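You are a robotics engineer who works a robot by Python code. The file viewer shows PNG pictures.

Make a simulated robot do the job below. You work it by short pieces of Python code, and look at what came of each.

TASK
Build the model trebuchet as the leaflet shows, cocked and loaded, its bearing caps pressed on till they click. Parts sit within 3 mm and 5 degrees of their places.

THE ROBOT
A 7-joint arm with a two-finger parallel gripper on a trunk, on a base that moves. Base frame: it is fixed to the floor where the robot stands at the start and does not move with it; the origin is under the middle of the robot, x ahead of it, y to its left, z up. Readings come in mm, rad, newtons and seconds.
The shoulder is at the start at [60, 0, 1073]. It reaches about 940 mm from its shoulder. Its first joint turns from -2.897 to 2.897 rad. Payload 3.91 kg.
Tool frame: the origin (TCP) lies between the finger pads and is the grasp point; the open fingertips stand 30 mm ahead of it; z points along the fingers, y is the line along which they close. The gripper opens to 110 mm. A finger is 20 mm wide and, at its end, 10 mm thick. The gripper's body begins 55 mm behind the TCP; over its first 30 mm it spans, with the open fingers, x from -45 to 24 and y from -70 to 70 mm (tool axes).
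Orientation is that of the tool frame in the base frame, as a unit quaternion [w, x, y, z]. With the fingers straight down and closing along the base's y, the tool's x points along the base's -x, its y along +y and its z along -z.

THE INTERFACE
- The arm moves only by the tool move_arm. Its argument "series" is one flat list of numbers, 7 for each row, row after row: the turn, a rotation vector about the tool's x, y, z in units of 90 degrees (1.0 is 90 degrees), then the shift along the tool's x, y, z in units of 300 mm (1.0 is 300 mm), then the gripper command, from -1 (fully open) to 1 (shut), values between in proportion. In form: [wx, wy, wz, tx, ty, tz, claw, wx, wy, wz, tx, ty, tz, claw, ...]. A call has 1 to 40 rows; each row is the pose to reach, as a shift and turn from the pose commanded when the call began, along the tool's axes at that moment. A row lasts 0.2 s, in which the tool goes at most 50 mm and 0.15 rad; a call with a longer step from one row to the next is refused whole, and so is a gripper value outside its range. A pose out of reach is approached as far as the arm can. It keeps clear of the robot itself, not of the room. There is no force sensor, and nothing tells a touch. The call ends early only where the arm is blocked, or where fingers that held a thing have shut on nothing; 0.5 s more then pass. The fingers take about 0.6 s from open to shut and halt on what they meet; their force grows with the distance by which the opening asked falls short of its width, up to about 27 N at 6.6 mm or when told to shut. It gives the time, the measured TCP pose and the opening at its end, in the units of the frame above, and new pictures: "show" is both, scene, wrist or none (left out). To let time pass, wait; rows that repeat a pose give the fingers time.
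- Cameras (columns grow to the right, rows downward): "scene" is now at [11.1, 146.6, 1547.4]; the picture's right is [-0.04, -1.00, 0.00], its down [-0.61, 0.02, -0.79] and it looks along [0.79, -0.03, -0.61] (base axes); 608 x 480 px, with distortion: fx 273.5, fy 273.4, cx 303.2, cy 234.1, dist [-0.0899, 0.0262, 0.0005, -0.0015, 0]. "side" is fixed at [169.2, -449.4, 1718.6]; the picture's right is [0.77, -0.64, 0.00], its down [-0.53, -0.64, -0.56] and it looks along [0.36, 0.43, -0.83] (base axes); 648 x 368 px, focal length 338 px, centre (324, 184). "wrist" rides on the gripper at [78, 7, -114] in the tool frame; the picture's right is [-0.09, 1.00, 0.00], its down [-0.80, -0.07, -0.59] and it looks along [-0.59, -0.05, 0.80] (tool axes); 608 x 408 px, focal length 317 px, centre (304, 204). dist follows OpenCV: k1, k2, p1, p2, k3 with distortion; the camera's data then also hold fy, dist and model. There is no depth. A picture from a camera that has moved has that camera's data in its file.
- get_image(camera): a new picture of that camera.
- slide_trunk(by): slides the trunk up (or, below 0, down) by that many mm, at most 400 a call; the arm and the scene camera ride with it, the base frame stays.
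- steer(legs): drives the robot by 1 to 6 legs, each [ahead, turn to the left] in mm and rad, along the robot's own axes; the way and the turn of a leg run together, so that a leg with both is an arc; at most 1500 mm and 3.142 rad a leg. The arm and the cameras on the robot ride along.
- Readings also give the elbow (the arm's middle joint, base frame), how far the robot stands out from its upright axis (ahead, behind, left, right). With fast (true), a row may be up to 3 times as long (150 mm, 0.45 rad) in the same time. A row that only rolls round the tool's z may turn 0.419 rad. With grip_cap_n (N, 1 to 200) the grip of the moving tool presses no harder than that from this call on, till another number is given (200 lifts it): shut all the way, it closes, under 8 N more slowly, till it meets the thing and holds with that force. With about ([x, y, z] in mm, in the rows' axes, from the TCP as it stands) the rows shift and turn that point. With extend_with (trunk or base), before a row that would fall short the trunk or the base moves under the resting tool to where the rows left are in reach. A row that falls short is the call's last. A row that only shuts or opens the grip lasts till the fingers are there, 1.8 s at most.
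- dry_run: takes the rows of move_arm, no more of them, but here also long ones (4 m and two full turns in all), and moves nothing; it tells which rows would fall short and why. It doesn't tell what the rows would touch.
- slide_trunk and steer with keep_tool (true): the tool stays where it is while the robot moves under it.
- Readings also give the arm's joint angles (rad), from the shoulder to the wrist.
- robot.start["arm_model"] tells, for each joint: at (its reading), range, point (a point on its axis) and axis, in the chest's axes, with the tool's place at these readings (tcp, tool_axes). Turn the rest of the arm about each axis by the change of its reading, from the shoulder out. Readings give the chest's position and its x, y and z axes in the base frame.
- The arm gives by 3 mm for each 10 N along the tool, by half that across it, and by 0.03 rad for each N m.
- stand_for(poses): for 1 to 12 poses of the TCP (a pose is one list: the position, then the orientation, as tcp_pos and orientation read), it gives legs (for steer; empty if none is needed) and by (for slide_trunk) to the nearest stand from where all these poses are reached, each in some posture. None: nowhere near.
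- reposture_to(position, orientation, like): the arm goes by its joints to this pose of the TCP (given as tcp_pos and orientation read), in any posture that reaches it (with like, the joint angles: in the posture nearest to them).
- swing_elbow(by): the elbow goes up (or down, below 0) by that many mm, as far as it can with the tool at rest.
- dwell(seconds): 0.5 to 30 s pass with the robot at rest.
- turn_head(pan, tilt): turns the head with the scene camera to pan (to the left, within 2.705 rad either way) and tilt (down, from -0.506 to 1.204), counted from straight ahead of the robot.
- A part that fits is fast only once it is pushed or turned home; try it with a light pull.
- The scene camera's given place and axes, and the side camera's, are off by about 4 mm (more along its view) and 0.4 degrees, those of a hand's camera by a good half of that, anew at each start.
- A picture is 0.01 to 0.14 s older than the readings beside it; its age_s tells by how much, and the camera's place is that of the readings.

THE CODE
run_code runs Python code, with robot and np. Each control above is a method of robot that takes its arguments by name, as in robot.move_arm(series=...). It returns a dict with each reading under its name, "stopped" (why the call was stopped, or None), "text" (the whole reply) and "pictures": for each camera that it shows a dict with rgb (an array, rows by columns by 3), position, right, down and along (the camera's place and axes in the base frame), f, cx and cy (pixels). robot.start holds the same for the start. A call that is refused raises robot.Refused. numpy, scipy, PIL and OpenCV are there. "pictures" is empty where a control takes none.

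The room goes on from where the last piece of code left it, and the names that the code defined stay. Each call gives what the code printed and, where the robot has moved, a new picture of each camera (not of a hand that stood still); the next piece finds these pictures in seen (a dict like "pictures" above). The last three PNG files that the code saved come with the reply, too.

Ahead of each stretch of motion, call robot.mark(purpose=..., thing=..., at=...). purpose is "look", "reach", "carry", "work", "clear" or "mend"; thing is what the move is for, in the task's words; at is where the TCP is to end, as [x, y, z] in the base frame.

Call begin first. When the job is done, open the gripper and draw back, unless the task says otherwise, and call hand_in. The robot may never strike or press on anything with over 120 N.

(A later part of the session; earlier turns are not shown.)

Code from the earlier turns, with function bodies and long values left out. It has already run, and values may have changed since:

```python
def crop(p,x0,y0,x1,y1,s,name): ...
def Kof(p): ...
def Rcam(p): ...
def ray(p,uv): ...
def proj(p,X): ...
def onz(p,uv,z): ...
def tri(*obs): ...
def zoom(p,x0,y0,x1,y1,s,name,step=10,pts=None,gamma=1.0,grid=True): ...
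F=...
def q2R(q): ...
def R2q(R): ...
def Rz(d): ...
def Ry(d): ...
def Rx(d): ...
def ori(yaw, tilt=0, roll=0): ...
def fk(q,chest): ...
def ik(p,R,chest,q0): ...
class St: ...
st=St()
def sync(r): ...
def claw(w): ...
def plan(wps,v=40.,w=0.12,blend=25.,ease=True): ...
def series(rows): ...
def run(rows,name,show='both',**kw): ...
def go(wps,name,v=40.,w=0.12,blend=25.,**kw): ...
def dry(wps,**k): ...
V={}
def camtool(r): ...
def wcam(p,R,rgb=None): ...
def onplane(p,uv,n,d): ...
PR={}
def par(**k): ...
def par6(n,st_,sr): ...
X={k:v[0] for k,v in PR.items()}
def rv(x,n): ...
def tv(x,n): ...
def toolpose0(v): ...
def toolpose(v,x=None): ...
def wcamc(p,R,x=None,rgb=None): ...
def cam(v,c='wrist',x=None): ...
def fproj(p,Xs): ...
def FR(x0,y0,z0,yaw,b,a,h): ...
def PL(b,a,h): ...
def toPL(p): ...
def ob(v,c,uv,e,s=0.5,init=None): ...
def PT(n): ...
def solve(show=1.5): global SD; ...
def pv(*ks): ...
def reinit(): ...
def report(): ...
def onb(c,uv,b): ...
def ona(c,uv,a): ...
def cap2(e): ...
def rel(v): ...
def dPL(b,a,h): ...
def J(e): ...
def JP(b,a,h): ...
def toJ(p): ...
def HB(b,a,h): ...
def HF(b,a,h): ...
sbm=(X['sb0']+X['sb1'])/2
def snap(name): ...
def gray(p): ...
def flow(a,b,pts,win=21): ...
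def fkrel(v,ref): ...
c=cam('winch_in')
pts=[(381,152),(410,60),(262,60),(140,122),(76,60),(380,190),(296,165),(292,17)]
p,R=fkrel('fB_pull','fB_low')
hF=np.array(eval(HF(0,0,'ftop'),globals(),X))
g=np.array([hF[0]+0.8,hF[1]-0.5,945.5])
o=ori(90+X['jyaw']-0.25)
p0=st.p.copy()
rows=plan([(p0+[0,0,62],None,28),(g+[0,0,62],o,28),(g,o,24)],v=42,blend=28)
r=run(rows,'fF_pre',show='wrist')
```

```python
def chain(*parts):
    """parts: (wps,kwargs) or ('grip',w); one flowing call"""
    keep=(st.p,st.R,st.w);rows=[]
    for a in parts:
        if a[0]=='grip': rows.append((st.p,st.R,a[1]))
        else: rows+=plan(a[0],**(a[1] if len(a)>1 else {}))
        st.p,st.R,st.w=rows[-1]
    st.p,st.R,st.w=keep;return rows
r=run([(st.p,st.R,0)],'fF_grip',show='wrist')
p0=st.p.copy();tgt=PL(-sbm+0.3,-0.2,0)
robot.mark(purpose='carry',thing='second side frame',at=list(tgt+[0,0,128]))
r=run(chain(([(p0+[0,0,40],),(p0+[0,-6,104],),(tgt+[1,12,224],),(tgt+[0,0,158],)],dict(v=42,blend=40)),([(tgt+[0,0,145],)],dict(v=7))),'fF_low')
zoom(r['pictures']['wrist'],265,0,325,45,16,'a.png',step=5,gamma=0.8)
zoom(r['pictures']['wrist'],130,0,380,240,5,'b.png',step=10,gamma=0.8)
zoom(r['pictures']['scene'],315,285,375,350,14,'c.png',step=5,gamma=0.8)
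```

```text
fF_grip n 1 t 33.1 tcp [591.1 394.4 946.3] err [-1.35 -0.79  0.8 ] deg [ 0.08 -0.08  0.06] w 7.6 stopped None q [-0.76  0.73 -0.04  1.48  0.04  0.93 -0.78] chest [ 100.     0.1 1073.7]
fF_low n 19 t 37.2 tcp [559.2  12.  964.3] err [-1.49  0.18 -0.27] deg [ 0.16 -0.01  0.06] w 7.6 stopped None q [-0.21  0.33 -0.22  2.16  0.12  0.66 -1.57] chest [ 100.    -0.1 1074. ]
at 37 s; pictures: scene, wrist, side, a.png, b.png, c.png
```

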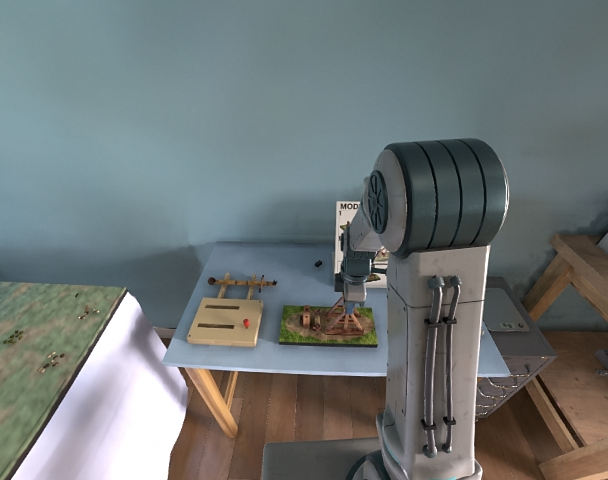

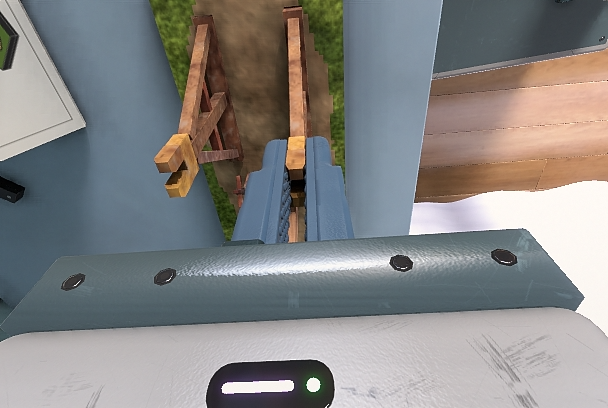

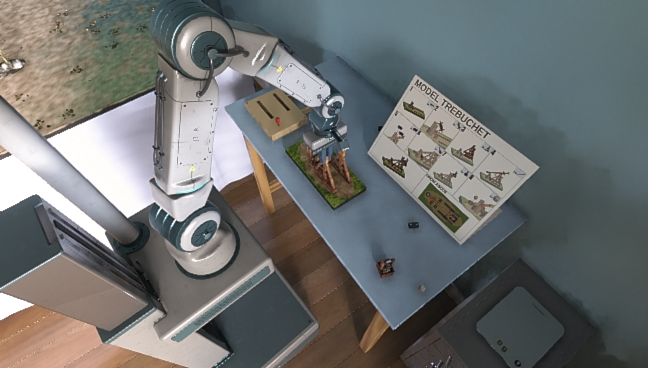

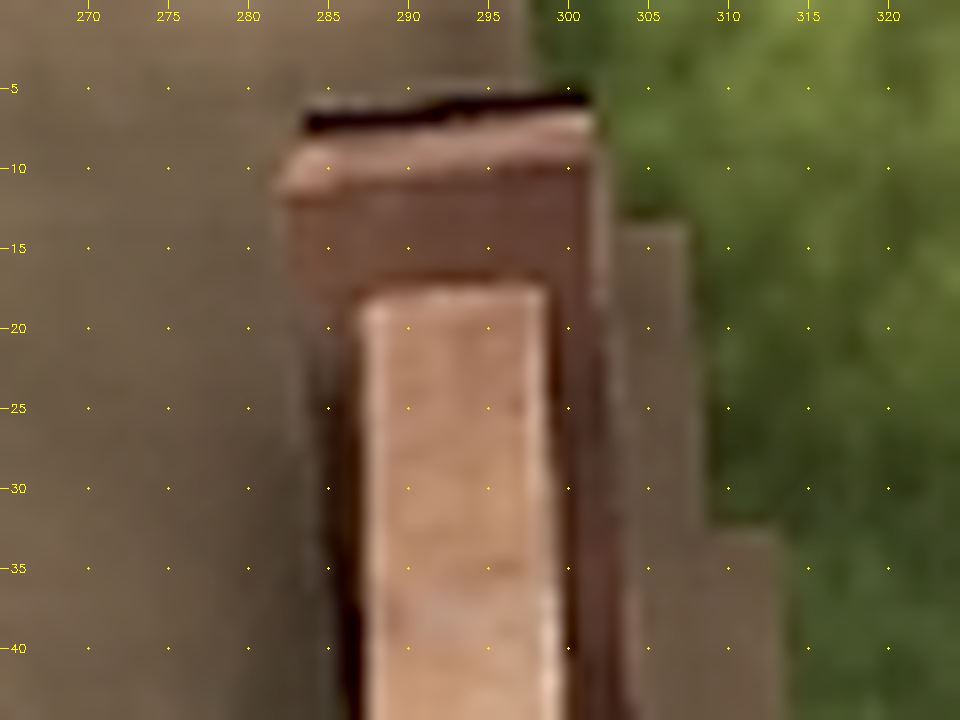

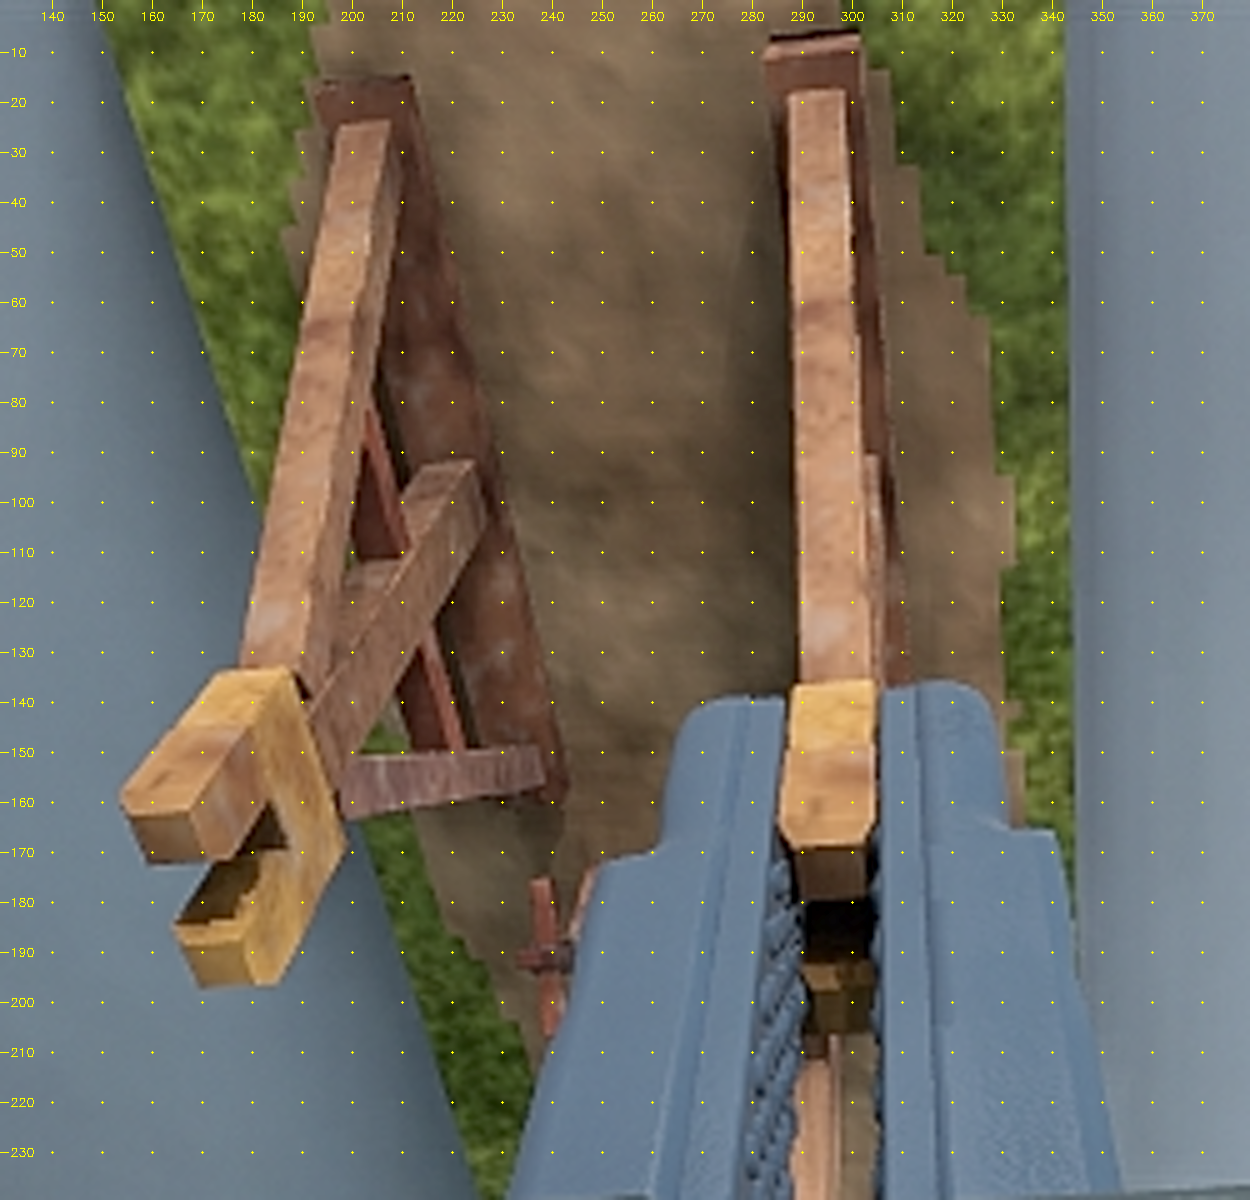

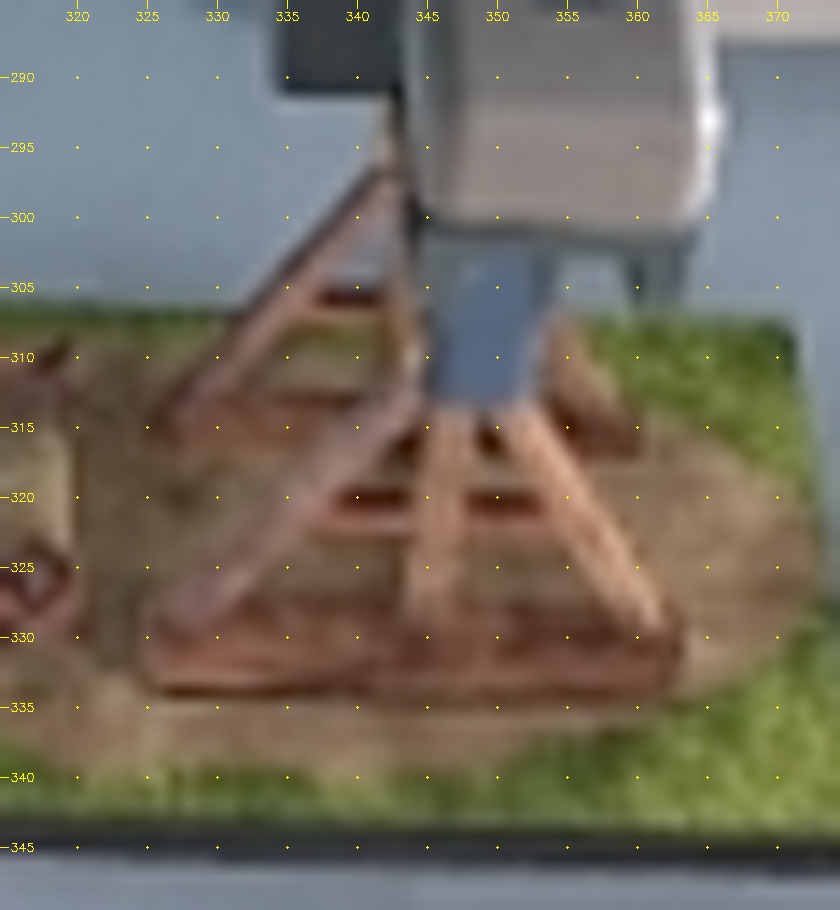

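```python
p0=st.p.copy()
robot.mark(purpose='work',thing='second side frame',at=list(p0+[0,0,-17]))
r=go([(p0+dPL(0.3,-0.1,-19.5),)],'fF_in',v=4)
zoom(r['pictures']['wrist'],110,0,360,250,5,'a.png',step=10,gamma=0.8)
zoom(V['fF_pre']['pictures']['wrist'],0,0,180,220,6,'b.png',step=10,gamma=0.7)
zoom(V['fB_grip']['pictures']['wrist'],80,0,260,220,6,'c.png',step=10,gamma=0.7)
```

```text
fF_in n 7 t 38.9 tcp [561.1  10.8 948.1] err [ 0.12 -0.9   3.03] deg [ 0.16 -0.01  0.14] w 7.6 stopped None q [-0.2   0.36 -0.21  2.17  0.13  0.62 -1.58] chest [  99.6   -0.2 1074.2]
at 39 s; pictures: scene, wrist, side, a.png, b.png, c.png
```

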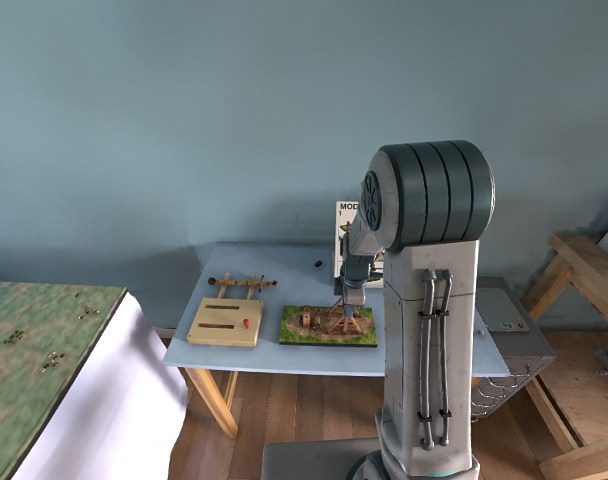

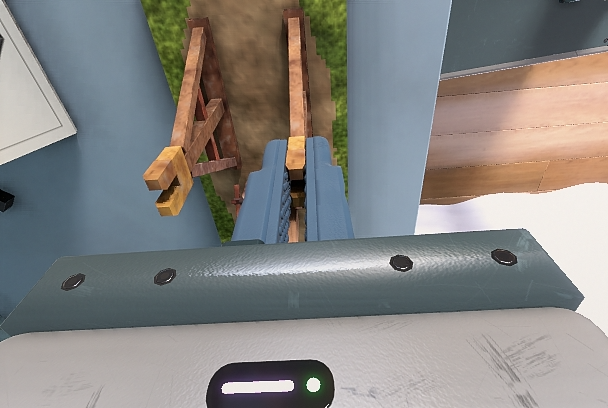

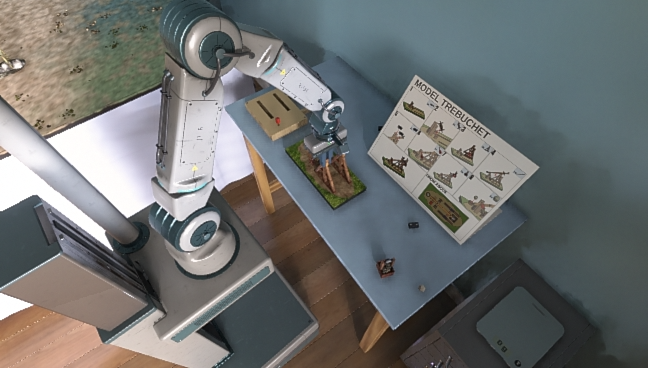

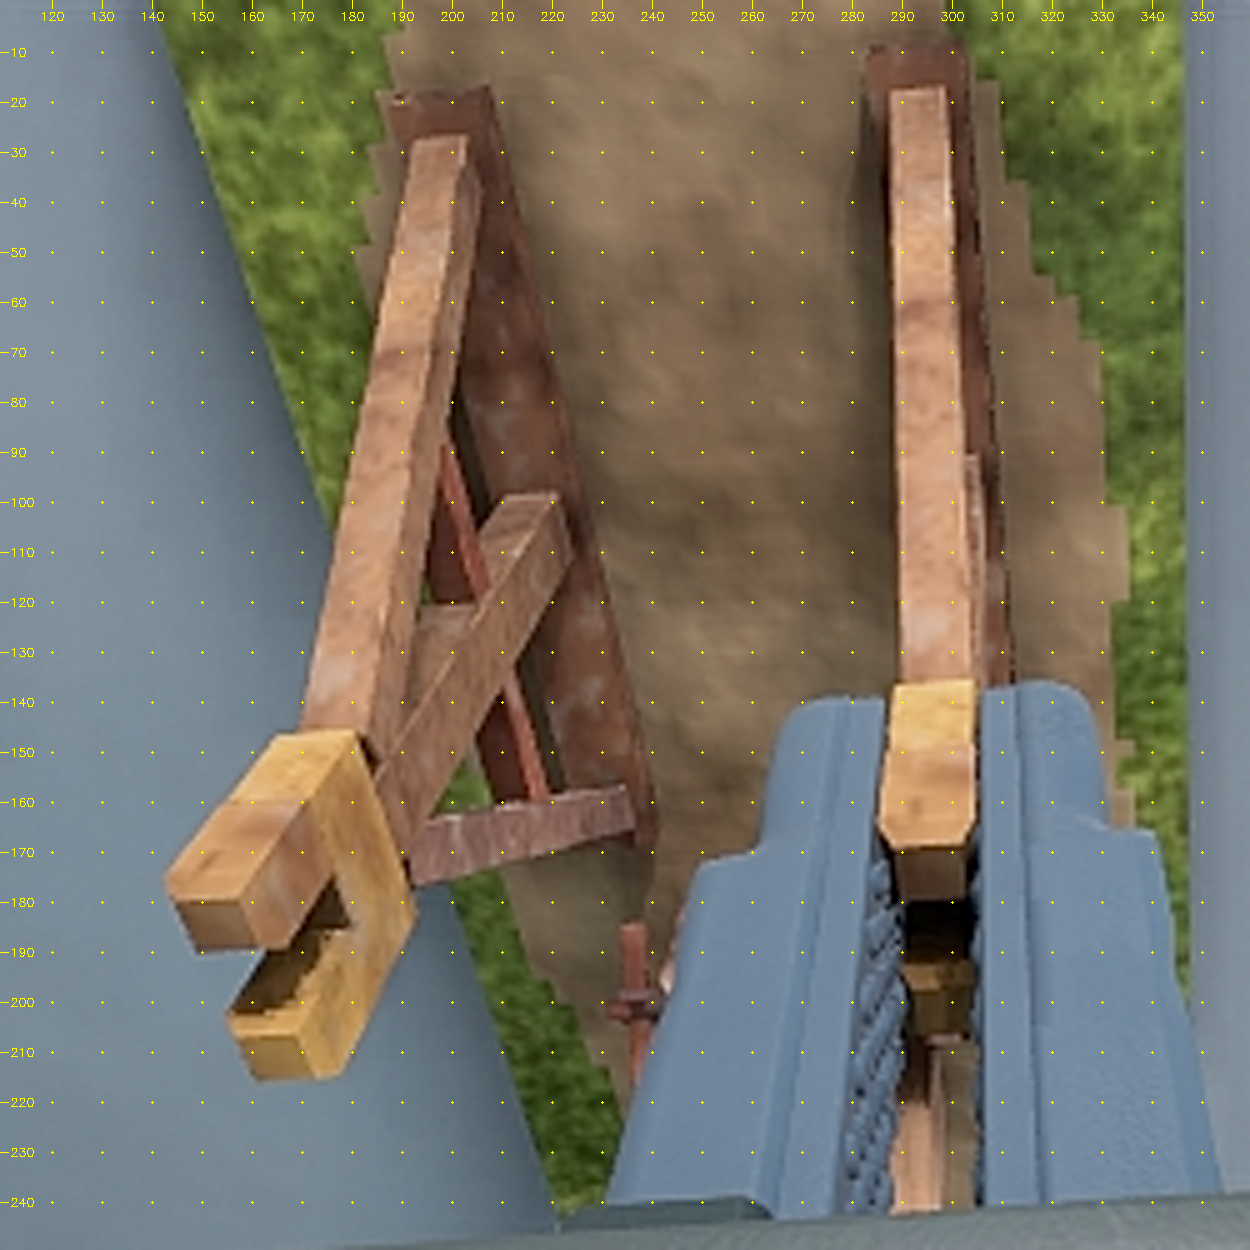

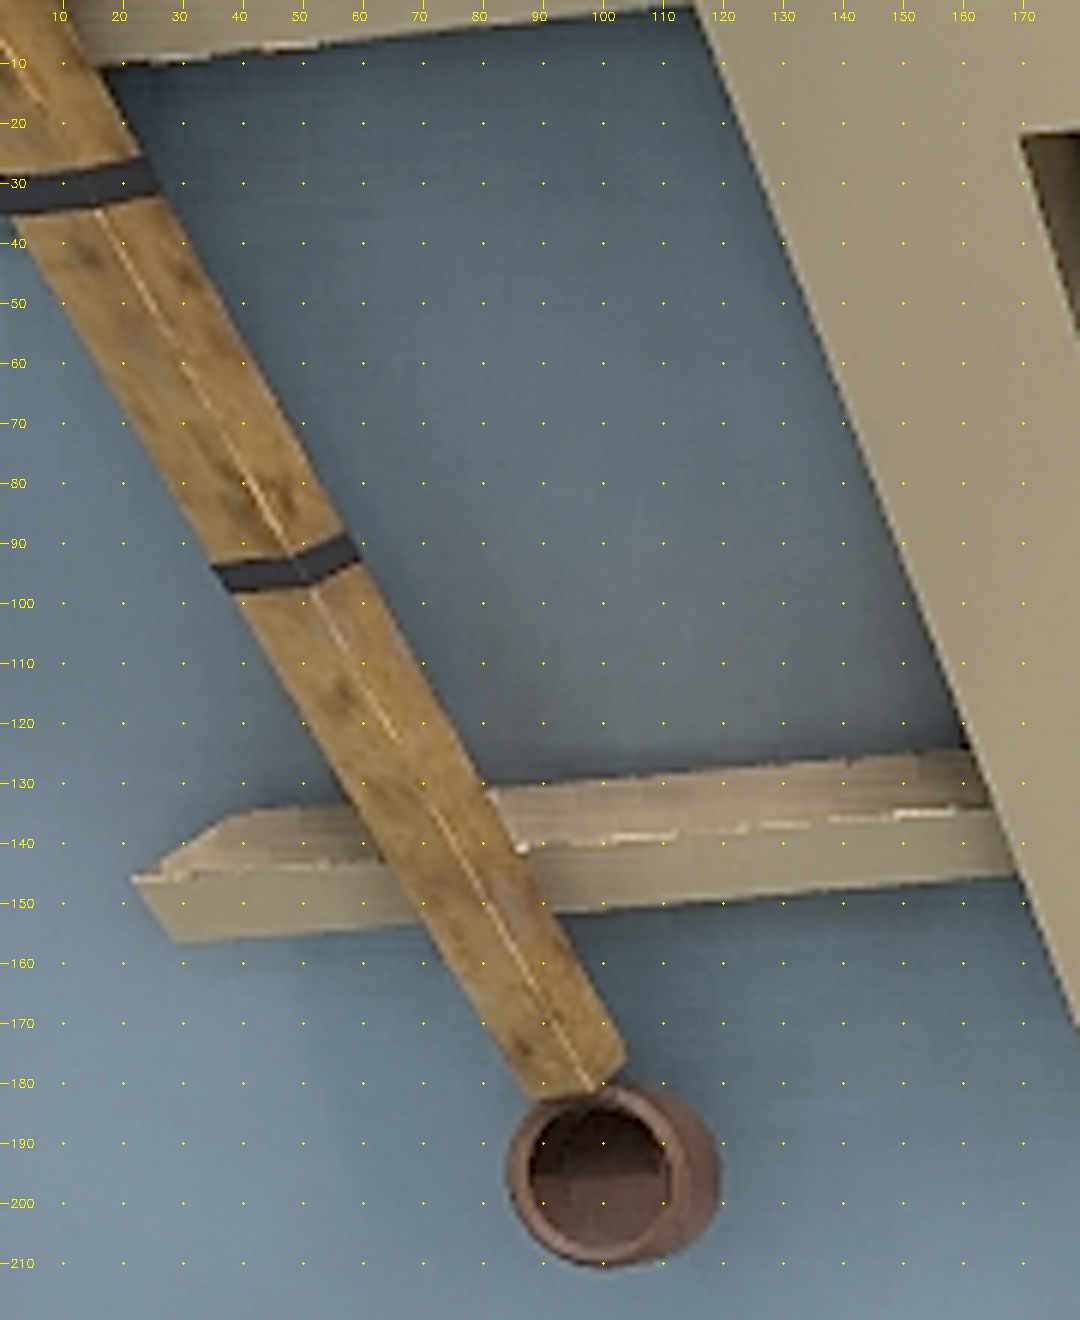

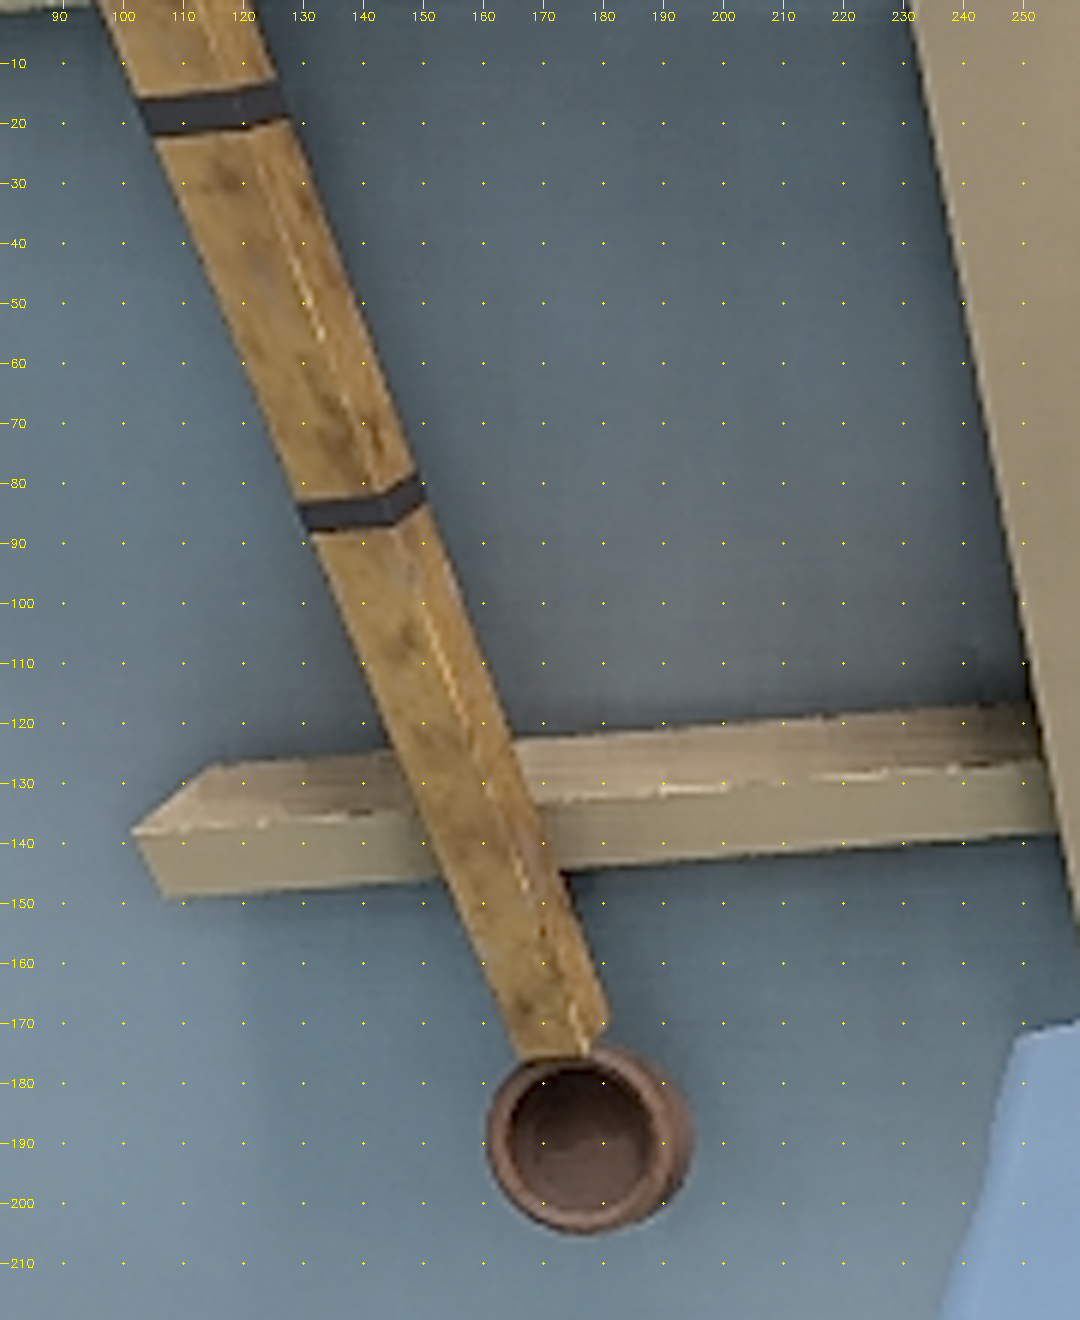

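```python
par(bx=763,by=272,bz=825,byaw=-4.6,bw=5,bh=5,bd1=-22,bd2=52,bd3=92,bdw=2,bL=165,bS=-55,ax1=39,ax0=26)
def BM(e): return f'FR(bx,by,bz,byaw,{e})'
def toB(p): return Rz(-X['byaw'])@(np.array(p)-[X['bx'],X['by'],X['bz']])
for uv,e in [((169.3,22.2),J('js1,-jsl,0')),((190.5,20),J('js0,-jsl,0')),((280.3,10.7),J('-js0,-jsl,0')),((302,8.5),J('-js1,-jsl,0')),((188.5,195.8),J('jB,jL,0')),((314.5,167),J('-js1,jsl,0')),
 ((34.5,93.7),BM('bw,bd3-bdw,bh')),((37.8,98.7),BM('bw,bd3+bdw,bh')),((57.5,88.3),BM('-bw,bd3-bdw,-bh')),((60,92.7),BM('-bw,bd3+bdw,-bh')),((51.3,97.2),BM('-bw,bd3+bdw,bh')),((23.3,25.3),BM('-bw,bd2-bdw,-bh')),((26.7,31.3),BM('-bw,bd2+bdw,-bh')),((0.7,35.3),BM('bw,bd2+bdw,bh')),((88,182.7),BM('bw-.3,bL,bh-.3')),((98.7,181.7),BM('-bw+.3,bL,bh-.3')),((104.3,175.7),BM('-bw+.3,bL,-bh+.3')),((21.3,145.8),'r2a'),((28.7,156.7),'r2b'),((99.3,195.5),'cup')]: ob('fF_pre','wrist',uv,e)
for uv,e in [((102,15.8),BM('bw,bd2-bdw,bh')),((104.7,22.7),BM('bw,bd2+bdw,bh')),((125.5,12.7),BM('-bw,bd2-bdw,-bh')),((128,19),BM('-bw,bd2+bdw,-bh')),((128.7,83.3),BM('bw,bd3-bdw,bh')),((131,88.7),BM('bw,bd3+bdw,bh')),((149,78.3),BM('-bw,bd3-bdw,-bh')),((150.8,83.3),BM('-bw,bd3+bdw,-bh')),((144.7,87.3),BM('-bw,bd3+bdw,bh')),((166,176),BM('bw-.3,bL,bh-.3')),((177.5,175.5),BM('-bw+.3,bL,bh-.3')),((181.3,169.5),BM('-bw+.3,bL,-bh+.3')),((101.3,138),'r2a'),((107,149.3),'r2b'),((176.2,189.3),'cup')]: ob('fB_grip','wrist',uv,e)
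for uv,e in [((134.3,5.5),BM('bw,bd2-bdw,bh')),((154,64.3),BM('bw,bd3-bdw,bh')),((155.7,68.7),BM('bw,bd3+bdw,bh')),((172,65),BM('-bw,bd3+bdw,-bh')),((126.3,115),'r2a'),((131,125.3),'r2b'),((191.2,161.7),'cup')]: ob('fB_pre','wrist',uv,e)
for uv,e in [((173.5,167.7),BM('bw,bd2-bdw,bh')),((187,167),BM('-bw,bd2+bdw,-bh')),((146.3,95.7),BM('bw,bd1-bdw,bh')),((148,99.7),BM('bw,bd1+bdw,bh')),((163.8,95),BM('-bw,bd1+bdw,-bh')),((122.5,122.5),BM('ax1,0,0')),((205,115.8),BM('-ax1,0,0')),((135.5,121.5),BM('ax0,0,0')),((191.7,117),BM('-ax0,0,0')),((150.7,57.3),BM('-bw+.3,bS,-bh+.3'))]: ob('jig1','wrist',uv,e)
for k,e in [('axle near',BM('-ax1,0,0')),('axle far',BM('ax1,0,0'))]: ob('start','scene',F[k][0],e,0.7);ob('start','side',F[k][1],e,0.7)
par(gtop=125,gBb=(0,1.5),gBa=(0,.7),gFb=(0,1.5),gFa=(0,.7))
def GB(b,a,h): return f'[(sb0+sb1)/2+gBb+({b}),gBa+({a}),gtop-ftop+{h}]'
def GF(b,a,h): return f'[-(sb0+sb1)/2+gFb+({b}),gFa+({a}),gtop-ftop+{h}]'
for uv,e in [((283.3,6.3),'[-sb0,-sl,0]'),((301.5,4.8),'[-sb1,-sl,0]'),((211.8,14.2),'[sb0,-sl,0]'),((173,134),GB('ht','-hl','hlow')),((187.7,133.3),GB('-ht','-hl','hlow')),((199.3,168),GB('-ht','hl','hlow')),((155.3,162.7),GB('ht2','-hl2','ftop')),((167,162),GB('-ht2','-hl2','ftop')),((165.3,188),GB('ht2','hi_','ftop')),((169.3,197.3),GB('ht2','hl2','ftop')),((180,196.7),GB('-ht2','hl2','ftop'))]: ob('fF_low','wrist',uv,e)
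for uv,e in [((148.5,0),'[pw,?,0]'),((225,236),'[pw,?,0]'),((342,0),'[-pw,?,0]'),((345,190),'[-pw,?,0]')]: ob('fF_low','wrist',uv,e,init=0)
for uv,e in [((207.5,16.5),'[sb0,-sl,0]'),((165,146.7),GB('ht','-hl','hlow')),((181,145.5),GB('-ht','-hl','hlow')),((193.3,182),GB('-ht','hl','hlow')),((144.3,180),GB('ht2','-hl2','ftop')),((157.7,179.3),GB('-ht2','-hl2','ftop')),((156,206.5),GB('ht2','hi_','ftop')),((160.7,215.8),GB('ht2','hl2','ftop')),((172.5,215.3),GB('-ht2','hl2','ftop'))]: ob('fF_in','wrist',uv,e)
for uv,e in [((140.5,0),'[pw,?,0]'),((220,238),'[pw,?,0]'),((346.3,0),'[-pw,?,0]'),((347.5,195),'[-pw,?,0]')]: ob('fF_in','wrist',uv,e,init=0)
par(ka0=122,ka1=130,kh=30,kw=7)
for uv,e in [((293.7,219.5),'[kw,ka0,kh]'),((319.7,218),'[-kw,ka0,kh]'),((293.5,228.3),'[kw,ka1,kh]'),((320,227),'[-kw,ka1,kh]'),((294.3,191.7),'[kw,ka0,0]')]: ob('winch_over','wrist',uv,e)
for uv,e in [((395.7,204.3),'[-kw,ka0,kh]'),((395.3,209.3),'[-kw,ka1,kh]')]: ob('base1','wrist',uv,e)
for uv,e in [((523.5,184.5),'[kw,ka1,0]'),((548,208),'[kw,ka1,kh]')]: ob('winch_pre','wrist',uv,e)
X.update({k:v[0] for k,v in PR.items() if k not in X})
reinit();solve(2);pv('px py pz pyaw bx by bz byaw bw bh bd1 bd2 bd3 bL bS ax1 ax0 gtop gBb gBa ftop hlow hl hl2 hi_ ka0 ka1 kh kw hz a0 a1');print('cup',toB(PT('cup')),'rest',toB(PT('r2a')),toB(PT('r2b')))
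for v in ['fF_pre','fF_low','fF_in']: rel(v)
c=cam('fF_in')
for uv in [(176.3,174.3),(180,184.5),(167.5,188.7),(170,200),(171.5,159.3)]: print(uv,onb(c,uv,sbm+X['gBb']-X['ht']))
c=cam('jig1');print('rest1',toB(onz(c,(127.5,150),PT('r2a')[2])),toB(onz(c,(132,158.7),PT('r2a')[2])))
n=Rz(X['byaw'])[:,0];B0=np.array([X['bx'],X['by'],X['bz']])
for uv in [(129.3,57.7),(129.5,61.3),(131,70),(131,73)]: print(uv,toB(onplane(c,uv,n,n@B0+4.5)))
for uv in [(146,63.5),(146.5,70),(151,63),(152.3,75.5)]: print(uv,toB(onplane(c,uv,n,n@B0-5)))
```

```text
res winch_pre wrist FR(c2x,c2y,c2z,c2yaw,cl,-cw_,0) [ 0.46 -0.94]
res jig1 wrist FR(bx,by,bz,byaw,-bw,bd2+bdw,-bh) [ 0.33 -1.65]
res fB_pre wrist FR(jx,jy,jz,jyaw,-(js0+js1)/2+fFb+(ht),fFa+(hl),hlow) [-0.18  1.19]
cost 97.87817091415108 nobs 750
px=591.35±0.31; py=9.57±0.53; pz=819.66±1.32; pyaw=-4.57±0.09; bx=761.51±0.77; by=271.68±0.79; bz=828.30±1.66; byaw=-4.54±0.15; bw=5.08±0.10; bh=4.90±0.17; bd1=-21.89±0.35; bd2=50.20±0.40; bd3=90.13±0.44; bL=162.70±0.66; bS=-51.67±0.50; ax1=39.13±0.38; ax0=26.62±0.36; gtop=124.48±0.96; gBb=0.18±0.52; gBa=0.51±0.50; ftop=112.58±0.82; hlow=83.05±0.90; hl=10.70±0.10; hl2=9.86±0.08; hi_=4.50±0.12; ka0=125.32±0.41; ka1=132.37±0.40; kh=28.37±0.31; kw=7.76±0.13; hz=57.01±0.24; a0=103.58±0.27; a1=121.22±0.33
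cup [  0.94 176.05   4.81] rest [ 50.42 130.13  -6.21] [ 49.89 139.83  -5.7 ]
fF_pre true [591.65 394.14 946.69] minus cmd [-0.81 -1.05  1.19] rot [0.17 0.03 0.2 ] plate [-30.35 383.37 127.02]
fF_low true [559.83  10.74 963.39] minus cmd [-0.86 -1.08 -1.18] rot [ 0.16 -0.01  0.08] plate [-31.52  -1.34 143.73]
fF_in true [561.02  10.61 948.28] minus cmd [ 0.04 -1.09  3.21] rot [0.21 0.04 0.21] plate [-30.32  -1.38 128.62]
(176.3, 174.3) [ 27.27  -2.49 109.67]
(180, 184.5) [ 27.27   3.18 109.84]
(167.5, 188.7) [ 27.27  -2.47 121.8 ]
(170, 200) [ 27.27   2.51 123.49]
(171.5, 159.3) [ 27.27 -10.1  108.85]
rest1 [50.18 30.53 -6.21] [49.61 40.43 -6.21]
(129.3, 57.7) [  4.5  -55.49  10.79]
(129.5, 61.3) [  4.5  -53.19  12.53]
(131, 70) [  4.5  -47.27  15.24]
(131, 73) [  4.5  -45.41  16.94]
(146, 63.5) [ -5.   -49.39   6.44]
(146.5, 70) [ -5.   -45.08   9.45]
(151, 63) [ -5.   -47.78  -2.52]
(152.3, 75.5) [ -5.   -39.07   2.85]
at 39 s; pictures: none, as the robot has not moved
```

```python
B0=np.array([X['bx'],X['by'],X['bz']]);RB=Rz(X['byaw'])
g=B0+RB@[0,55,22]+[0.6,0.5,0];o=ori(90+X['byaw']-0.15)
p0=st.p.copy()
robot.mark(purpose='clear',thing='second side frame',at=list(p0+[0,0,65]))
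r=run([(p0+[-.5,0,2],st.R,26)],'fF_rel',show='wrist')
```

```text
fF_rel n 1 t 39.7 tcp [561.   11.7 945.8] err [ 0.52  0.   -1.27] deg [ 0.16 -0.01  0.14] w 26.7 stopped None q [-0.2   0.36 -0.21  2.17  0.13  0.62 -1.58] chest [ 100.   -0. 1074.]
at 40 s; pictures: scene, wrist, side
```

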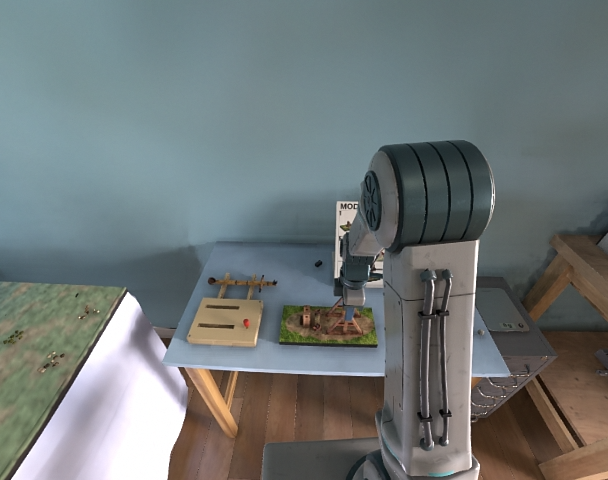

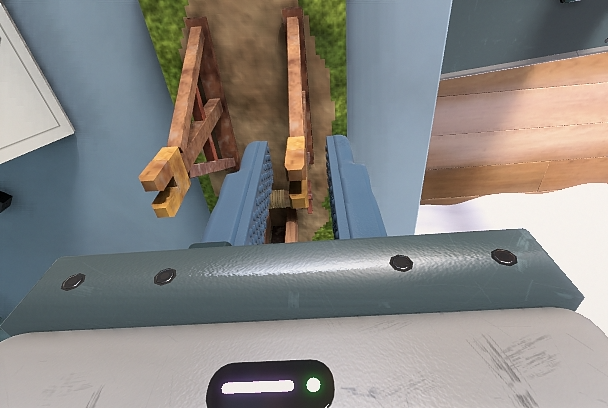

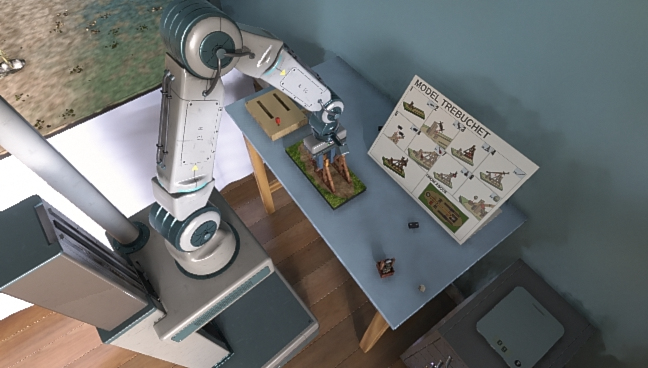

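```python
p0=st.p.copy()
robot.mark(purpose='reach',thing='throwing beam',at=list(g))
r=go([(p0+[0,4,58],None,28),(g+[-3,-3,70],o,30),(g,o,26)],'beam_pre',v=42,blend=28)
zoom(r['pictures']['wrist'],180,0,420,240,5,'a.png',step=10,gamma=0.8)
zoom(r['pictures']['wrist'],400,0,608,200,5,'b.png',step=10,gamma=0.8)
```

```text
beam_pre n 14 t 43.0 tcp [765.2 326.6 849.7] err [-1.26 -0.4  -0.6 ] deg [-0.15  0.33 -0.09] w 26.7 stopped None q [-0.54  1.17 -0.11  0.9   0.11  1.08 -1.04] chest [  99.9    0.4 1072.6]
at 43 s; pictures: scene, wrist, side, a.png, b.png
```

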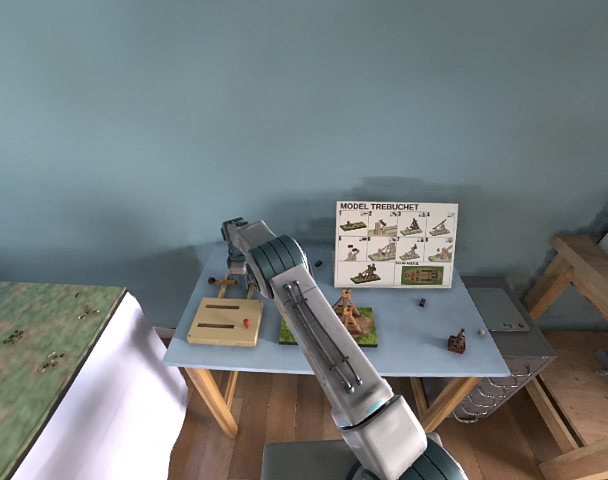

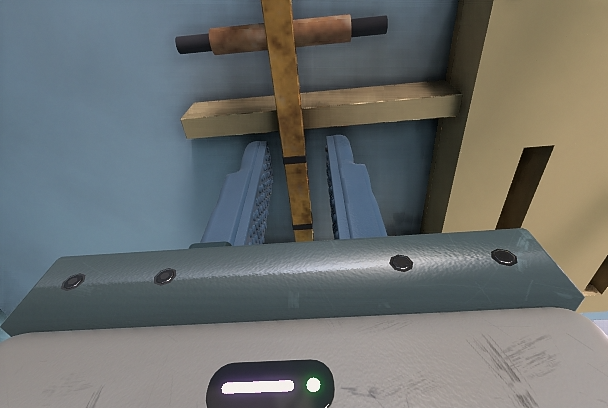

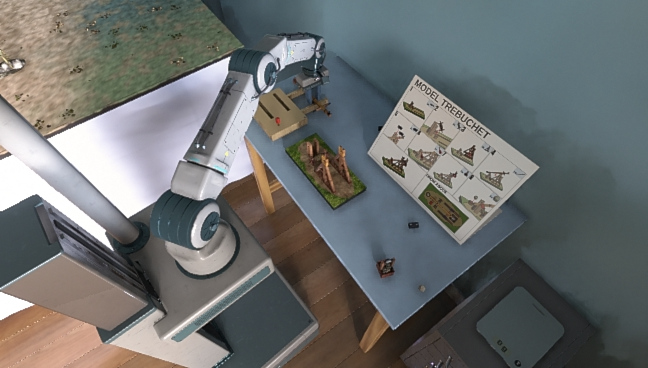

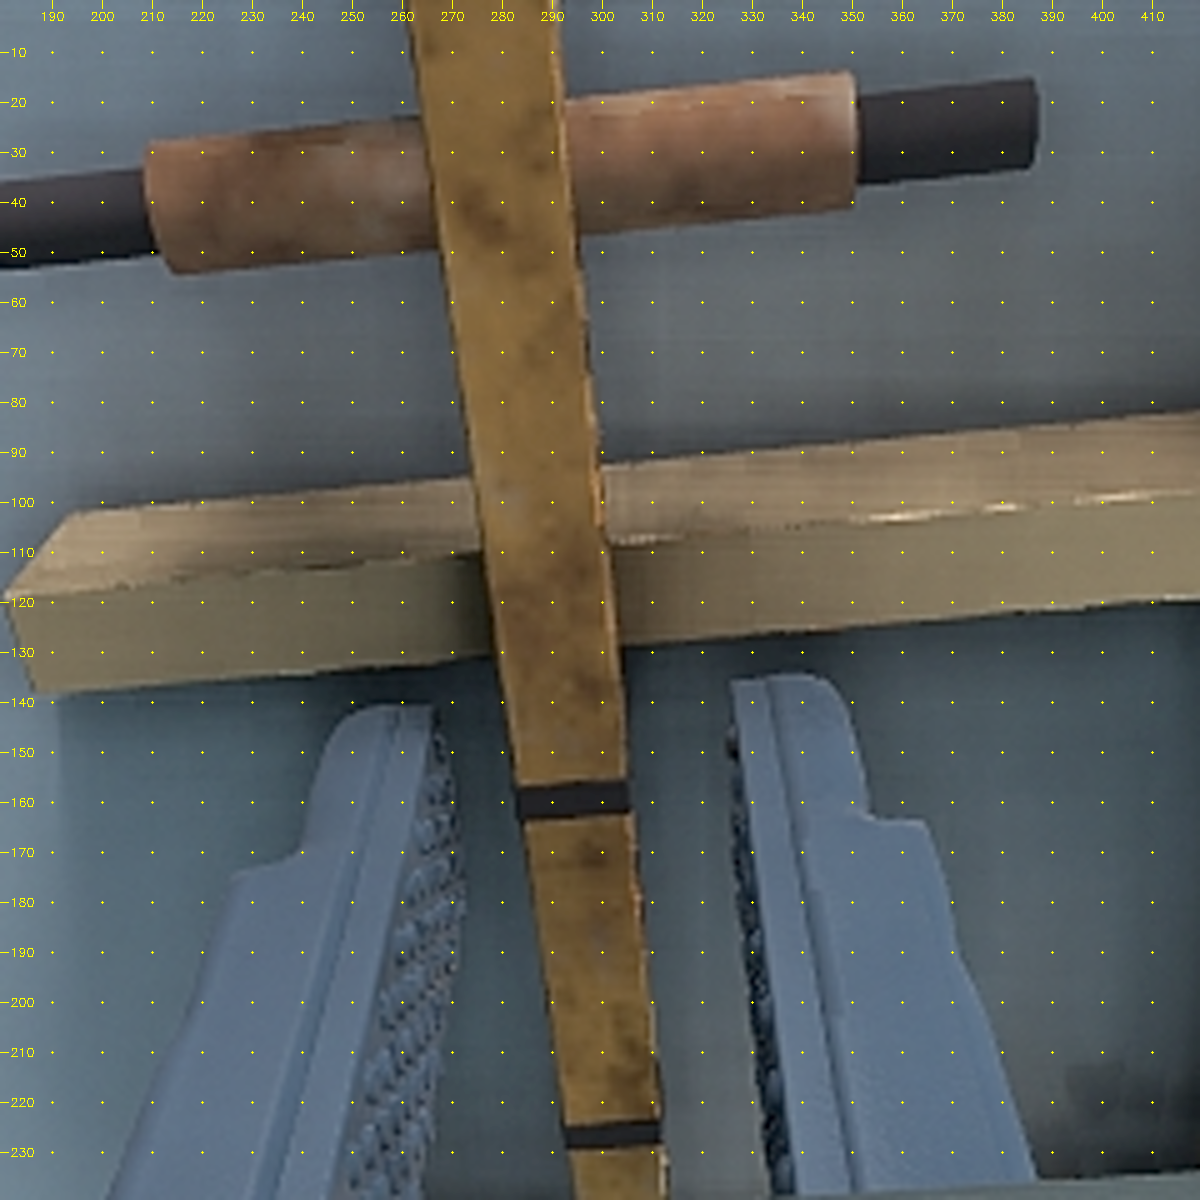

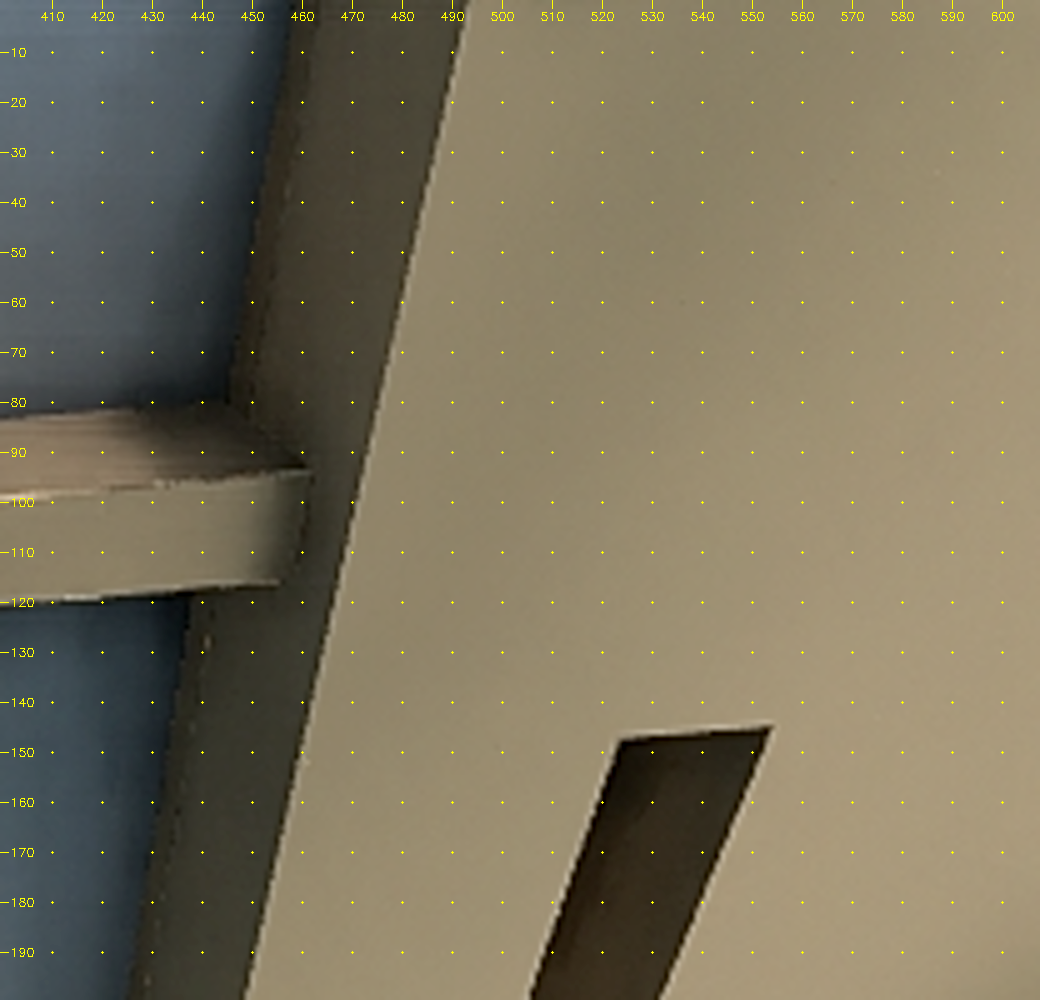

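```python
r=run([(st.p+[.8,0,0],st.R,0)],'beam_grip',show='wrist')
zoom(r['pictures']['wrist'],165,0,405,240,5,'a.png',step=10,gamma=0.8)
```

```text
beam_grip n 1 t 43.7 tcp [767.2 328.2 849.1] err [-0.06  1.2  -1.2 ] deg [-0.16  0.17 -0.09] w 9.1 stopped None q [-0.54  1.17 -0.11  0.9   0.11  1.09 -1.04] chest [ 100.     0.5 1072.6]
at 44 s; pictures: scene, wrist, side, a.png
```

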